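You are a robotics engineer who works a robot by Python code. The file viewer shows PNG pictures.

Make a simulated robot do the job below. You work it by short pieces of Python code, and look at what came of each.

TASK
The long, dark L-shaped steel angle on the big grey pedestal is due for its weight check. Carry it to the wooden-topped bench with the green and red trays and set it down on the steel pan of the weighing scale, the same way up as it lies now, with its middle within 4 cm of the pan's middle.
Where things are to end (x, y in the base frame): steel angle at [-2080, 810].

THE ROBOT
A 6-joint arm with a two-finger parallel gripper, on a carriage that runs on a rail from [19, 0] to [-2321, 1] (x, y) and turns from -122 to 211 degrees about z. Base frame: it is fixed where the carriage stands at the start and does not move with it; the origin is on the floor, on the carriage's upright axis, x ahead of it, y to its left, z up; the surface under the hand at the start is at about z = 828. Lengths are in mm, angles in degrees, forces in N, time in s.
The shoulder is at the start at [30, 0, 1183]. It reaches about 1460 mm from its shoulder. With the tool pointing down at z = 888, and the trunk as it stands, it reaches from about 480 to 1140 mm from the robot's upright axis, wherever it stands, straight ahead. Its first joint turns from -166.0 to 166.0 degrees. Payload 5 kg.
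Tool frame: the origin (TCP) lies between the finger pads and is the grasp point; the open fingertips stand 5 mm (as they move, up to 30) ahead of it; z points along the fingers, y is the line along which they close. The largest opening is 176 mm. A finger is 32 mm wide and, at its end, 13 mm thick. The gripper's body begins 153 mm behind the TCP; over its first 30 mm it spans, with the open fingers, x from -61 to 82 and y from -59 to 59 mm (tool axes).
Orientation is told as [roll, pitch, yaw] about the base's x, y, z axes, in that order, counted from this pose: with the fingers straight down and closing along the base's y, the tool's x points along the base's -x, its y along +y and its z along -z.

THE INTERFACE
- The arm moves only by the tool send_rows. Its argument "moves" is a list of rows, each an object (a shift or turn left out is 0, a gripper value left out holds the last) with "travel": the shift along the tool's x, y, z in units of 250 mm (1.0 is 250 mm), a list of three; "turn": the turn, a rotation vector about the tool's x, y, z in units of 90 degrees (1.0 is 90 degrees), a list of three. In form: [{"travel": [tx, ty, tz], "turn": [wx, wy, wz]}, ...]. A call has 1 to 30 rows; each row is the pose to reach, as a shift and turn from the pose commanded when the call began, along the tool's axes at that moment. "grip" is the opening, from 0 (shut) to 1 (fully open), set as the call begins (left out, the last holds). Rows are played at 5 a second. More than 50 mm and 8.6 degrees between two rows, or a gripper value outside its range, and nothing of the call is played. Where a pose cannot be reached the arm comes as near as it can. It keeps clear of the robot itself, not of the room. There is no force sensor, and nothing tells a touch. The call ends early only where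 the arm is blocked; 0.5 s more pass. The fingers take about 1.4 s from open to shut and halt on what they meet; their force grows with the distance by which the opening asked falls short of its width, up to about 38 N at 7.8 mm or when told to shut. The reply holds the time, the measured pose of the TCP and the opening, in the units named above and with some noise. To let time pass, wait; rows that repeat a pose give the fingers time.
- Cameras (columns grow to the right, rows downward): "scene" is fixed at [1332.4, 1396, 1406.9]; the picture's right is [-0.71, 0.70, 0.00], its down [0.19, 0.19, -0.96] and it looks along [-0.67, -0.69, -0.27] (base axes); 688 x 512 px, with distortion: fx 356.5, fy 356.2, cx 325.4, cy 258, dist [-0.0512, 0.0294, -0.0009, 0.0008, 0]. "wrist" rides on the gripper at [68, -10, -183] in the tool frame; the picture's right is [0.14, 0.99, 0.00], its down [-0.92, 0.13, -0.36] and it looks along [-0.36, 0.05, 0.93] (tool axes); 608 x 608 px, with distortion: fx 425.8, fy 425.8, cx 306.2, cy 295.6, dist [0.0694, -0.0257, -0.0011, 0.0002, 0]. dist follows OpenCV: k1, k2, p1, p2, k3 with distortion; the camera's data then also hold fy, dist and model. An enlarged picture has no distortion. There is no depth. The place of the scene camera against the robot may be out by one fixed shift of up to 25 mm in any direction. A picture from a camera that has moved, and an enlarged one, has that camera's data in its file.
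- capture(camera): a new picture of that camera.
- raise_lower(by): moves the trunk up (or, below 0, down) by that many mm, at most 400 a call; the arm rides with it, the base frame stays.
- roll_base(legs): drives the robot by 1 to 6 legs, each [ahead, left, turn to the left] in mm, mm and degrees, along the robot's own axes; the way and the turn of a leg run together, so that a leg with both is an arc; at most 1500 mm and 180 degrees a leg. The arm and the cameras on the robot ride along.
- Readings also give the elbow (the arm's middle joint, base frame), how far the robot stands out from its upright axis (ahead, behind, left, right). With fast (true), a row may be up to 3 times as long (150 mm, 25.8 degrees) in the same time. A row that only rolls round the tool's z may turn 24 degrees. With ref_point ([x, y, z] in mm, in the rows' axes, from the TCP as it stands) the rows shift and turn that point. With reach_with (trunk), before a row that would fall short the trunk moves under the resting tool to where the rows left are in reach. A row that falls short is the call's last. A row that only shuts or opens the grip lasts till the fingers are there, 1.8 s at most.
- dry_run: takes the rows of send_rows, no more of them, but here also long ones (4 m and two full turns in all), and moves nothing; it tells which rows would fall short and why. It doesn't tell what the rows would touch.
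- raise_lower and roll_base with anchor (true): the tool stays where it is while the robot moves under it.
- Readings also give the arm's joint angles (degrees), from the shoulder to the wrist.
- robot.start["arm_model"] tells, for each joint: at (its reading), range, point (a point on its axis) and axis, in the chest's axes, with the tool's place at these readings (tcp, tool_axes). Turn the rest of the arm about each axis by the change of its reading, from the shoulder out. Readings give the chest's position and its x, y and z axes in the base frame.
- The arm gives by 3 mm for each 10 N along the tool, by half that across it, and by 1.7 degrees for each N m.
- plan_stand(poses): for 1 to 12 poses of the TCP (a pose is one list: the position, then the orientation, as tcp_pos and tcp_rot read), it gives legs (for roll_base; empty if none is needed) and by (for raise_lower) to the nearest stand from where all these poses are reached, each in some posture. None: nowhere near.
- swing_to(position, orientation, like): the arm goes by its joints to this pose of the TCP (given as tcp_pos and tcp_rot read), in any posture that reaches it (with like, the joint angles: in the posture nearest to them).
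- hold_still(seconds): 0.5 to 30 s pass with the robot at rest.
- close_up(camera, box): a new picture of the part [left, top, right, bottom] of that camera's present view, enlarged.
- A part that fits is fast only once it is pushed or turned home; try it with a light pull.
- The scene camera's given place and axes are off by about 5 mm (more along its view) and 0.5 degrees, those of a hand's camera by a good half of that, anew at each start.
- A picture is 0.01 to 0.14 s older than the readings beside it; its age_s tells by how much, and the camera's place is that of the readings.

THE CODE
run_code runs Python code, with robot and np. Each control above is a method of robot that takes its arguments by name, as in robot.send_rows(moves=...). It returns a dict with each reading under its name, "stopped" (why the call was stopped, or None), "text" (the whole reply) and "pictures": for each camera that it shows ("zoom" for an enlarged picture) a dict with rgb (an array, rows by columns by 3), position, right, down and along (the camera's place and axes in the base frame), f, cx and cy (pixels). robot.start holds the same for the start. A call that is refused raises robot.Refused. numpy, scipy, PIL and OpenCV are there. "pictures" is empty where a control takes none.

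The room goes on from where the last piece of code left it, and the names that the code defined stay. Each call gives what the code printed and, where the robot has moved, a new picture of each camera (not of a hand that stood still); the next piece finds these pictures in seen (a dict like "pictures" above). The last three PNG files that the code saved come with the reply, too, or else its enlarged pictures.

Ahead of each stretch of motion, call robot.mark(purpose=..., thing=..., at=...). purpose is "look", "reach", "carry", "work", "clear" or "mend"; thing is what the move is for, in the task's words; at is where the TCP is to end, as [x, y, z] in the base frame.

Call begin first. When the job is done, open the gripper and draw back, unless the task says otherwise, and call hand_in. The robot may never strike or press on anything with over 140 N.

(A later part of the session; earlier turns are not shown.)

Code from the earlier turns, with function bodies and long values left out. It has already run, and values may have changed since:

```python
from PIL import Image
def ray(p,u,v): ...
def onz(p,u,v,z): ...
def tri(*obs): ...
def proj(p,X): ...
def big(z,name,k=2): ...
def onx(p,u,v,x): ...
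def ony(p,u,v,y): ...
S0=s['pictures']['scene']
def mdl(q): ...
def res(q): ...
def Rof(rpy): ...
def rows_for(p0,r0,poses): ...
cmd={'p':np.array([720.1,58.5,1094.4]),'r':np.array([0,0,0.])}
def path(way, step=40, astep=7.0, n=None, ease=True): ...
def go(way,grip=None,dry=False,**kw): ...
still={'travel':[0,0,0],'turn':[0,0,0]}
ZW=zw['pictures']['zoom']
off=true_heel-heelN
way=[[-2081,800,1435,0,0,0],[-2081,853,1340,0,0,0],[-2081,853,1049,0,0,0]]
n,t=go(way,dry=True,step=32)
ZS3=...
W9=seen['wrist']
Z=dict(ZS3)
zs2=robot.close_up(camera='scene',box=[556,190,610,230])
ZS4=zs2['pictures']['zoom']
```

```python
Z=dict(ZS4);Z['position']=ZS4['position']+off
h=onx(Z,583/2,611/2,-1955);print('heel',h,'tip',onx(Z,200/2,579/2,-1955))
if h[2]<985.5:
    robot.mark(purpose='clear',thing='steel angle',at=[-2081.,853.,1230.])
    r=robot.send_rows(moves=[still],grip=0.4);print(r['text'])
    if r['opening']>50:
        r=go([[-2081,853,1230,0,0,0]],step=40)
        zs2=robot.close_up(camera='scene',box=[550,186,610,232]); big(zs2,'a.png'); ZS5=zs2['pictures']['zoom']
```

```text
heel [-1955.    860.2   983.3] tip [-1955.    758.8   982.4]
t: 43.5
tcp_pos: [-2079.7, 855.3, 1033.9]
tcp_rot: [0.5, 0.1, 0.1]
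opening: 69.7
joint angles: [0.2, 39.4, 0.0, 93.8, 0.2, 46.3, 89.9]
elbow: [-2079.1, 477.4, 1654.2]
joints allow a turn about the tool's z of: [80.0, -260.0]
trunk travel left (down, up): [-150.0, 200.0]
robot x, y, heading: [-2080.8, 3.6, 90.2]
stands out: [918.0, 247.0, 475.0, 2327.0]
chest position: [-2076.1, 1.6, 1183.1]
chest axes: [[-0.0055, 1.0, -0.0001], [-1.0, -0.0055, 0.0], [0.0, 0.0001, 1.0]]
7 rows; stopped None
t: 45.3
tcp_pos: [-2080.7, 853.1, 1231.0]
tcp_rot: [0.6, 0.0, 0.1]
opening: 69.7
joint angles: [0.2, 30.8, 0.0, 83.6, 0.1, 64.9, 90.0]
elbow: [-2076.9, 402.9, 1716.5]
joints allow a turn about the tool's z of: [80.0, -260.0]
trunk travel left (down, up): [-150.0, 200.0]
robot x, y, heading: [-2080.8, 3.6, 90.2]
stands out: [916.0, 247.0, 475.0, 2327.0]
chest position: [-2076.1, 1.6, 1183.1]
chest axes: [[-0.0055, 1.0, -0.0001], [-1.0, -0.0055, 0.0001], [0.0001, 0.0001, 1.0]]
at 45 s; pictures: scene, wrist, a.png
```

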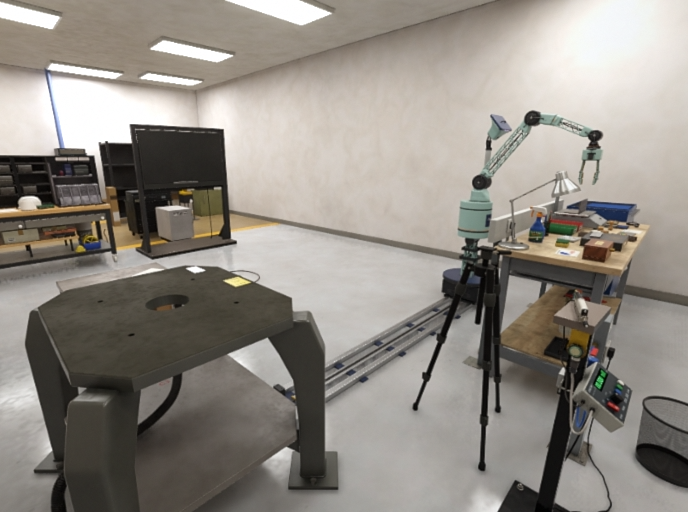

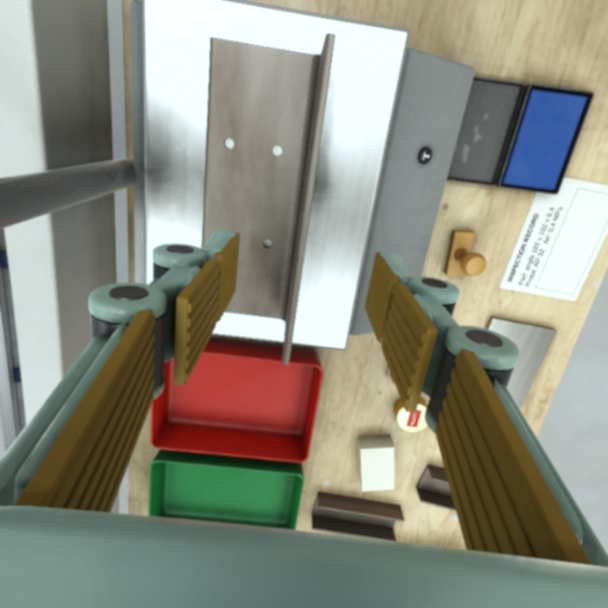

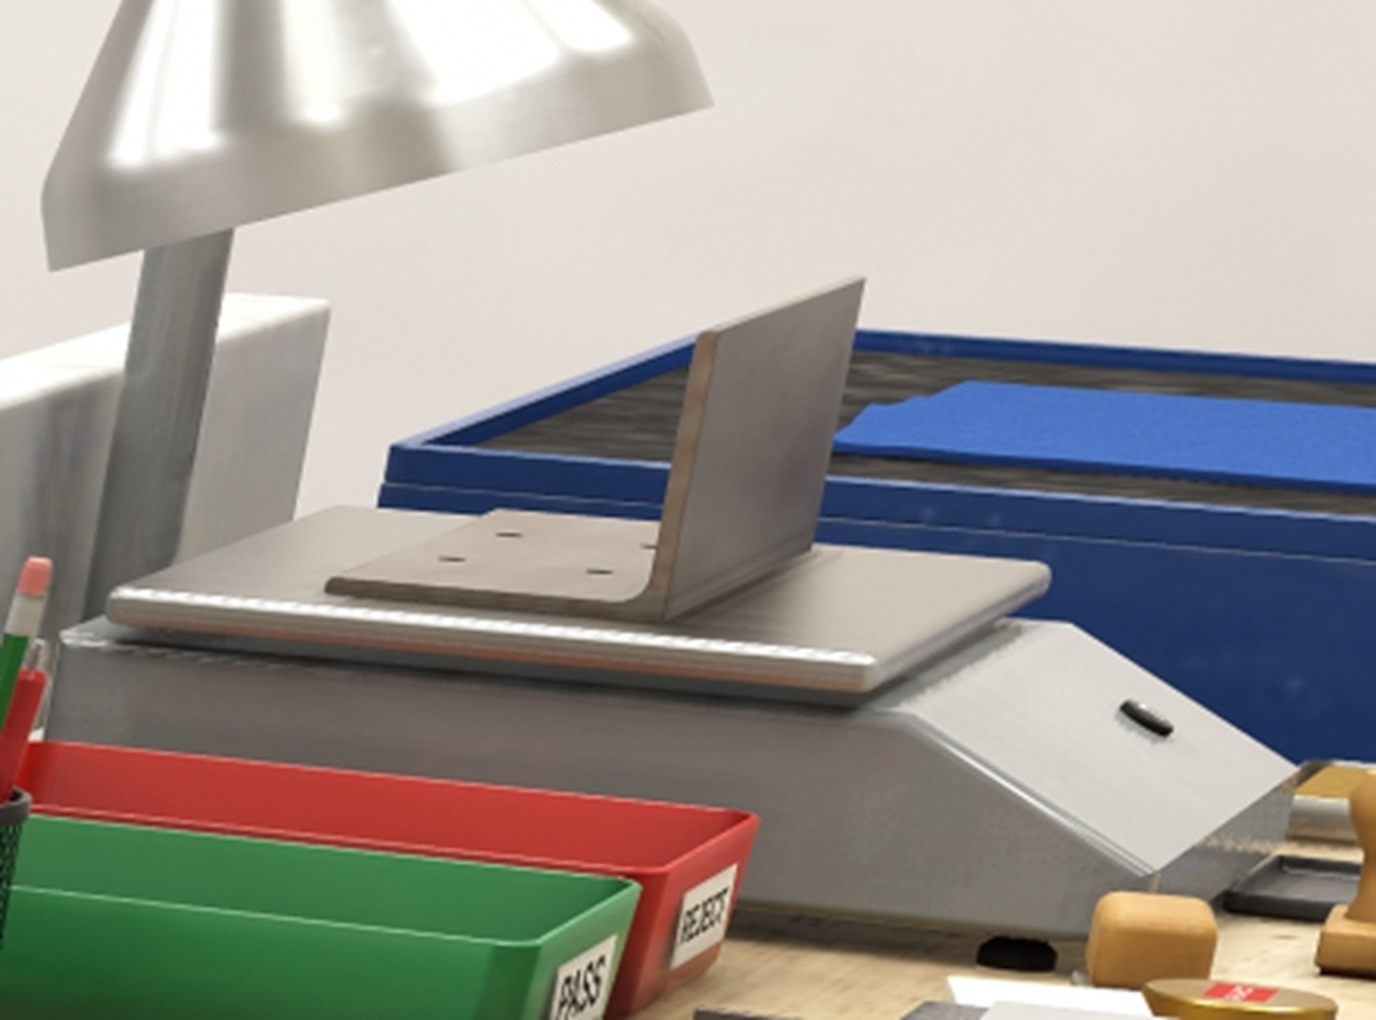

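```python
Wf=seen['wrist']
t0,t1=onz(Wf,331,35,1083),onz(Wf,286,363,1083);f0=onz(Wf,211,39,987)
mid=np.array([(t0[0]+t1[0])/2,((t0[1]+t1[1])/2+3+f0[1])/2])
pa,pb,pc=onz(Wf,407,31,982),onz(Wf,345,348,982),onz(Wf,145,100,982)
pm=np.array([(pa[0]+pb[0])/2,((pa[1]+pb[1])/2+pc[1])/2])
print(t0,t1,f0,pa,pb,pc);print('angle mid',mid,'pan mid',pm,'off',np.linalg.norm(mid-pm))
a=np.concatenate([S0['rgb'][150:330,460:688],seen['scene']['rgb'][150:330,460:688]],1)
Image.fromarray(a).resize((1596,630),Image.LANCZOS).save('c.png')
```

```text
[-2205.    853.4  1083. ] [-1953.8   854.1  1083. ] [-2204.3   755.9   987. ] [-2234.5   921.4   982. ] [-1923.5   922.4   982. ] [-2148.9   698.7   982. ]
angle mid [-2079.4   806.4] pan mid [-2079.    810.3] off 3.953670326590025
at 45 s; pictures: c.png
```

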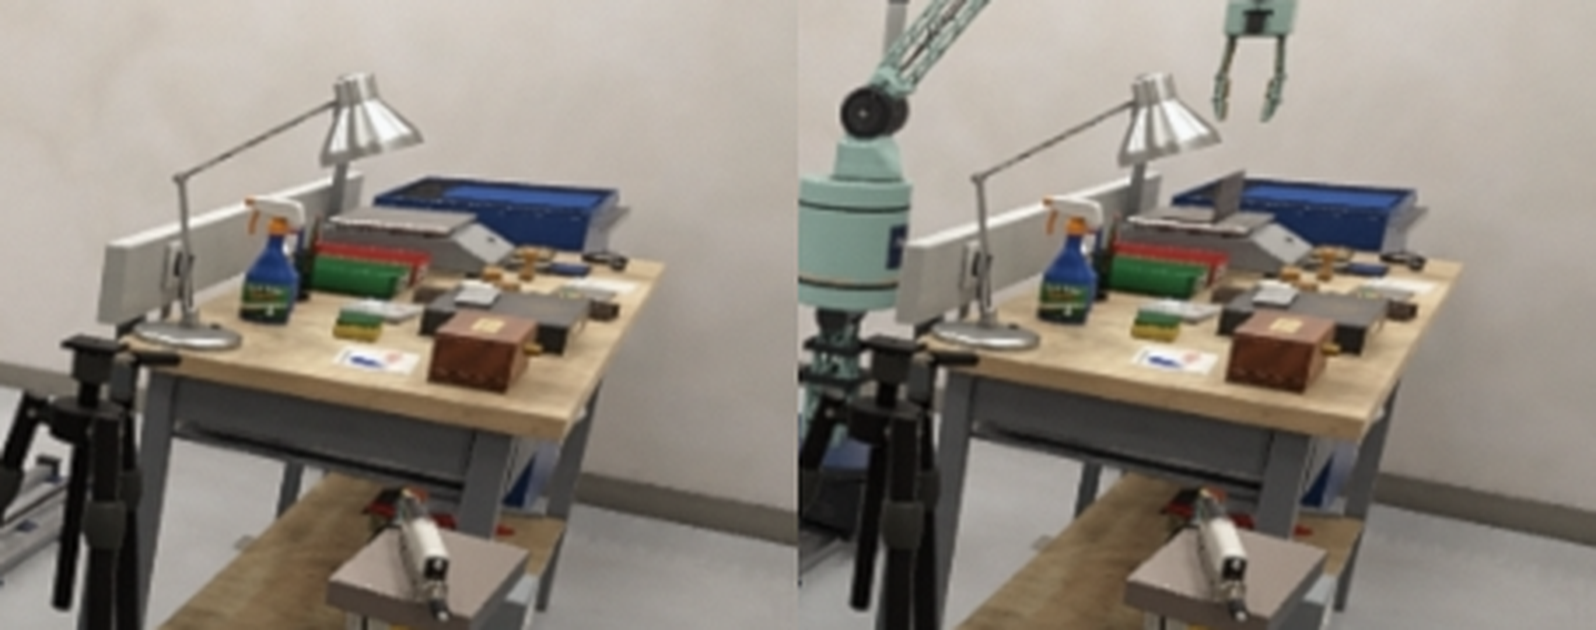

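Request:
hand_in()

```text
Handed in.
```

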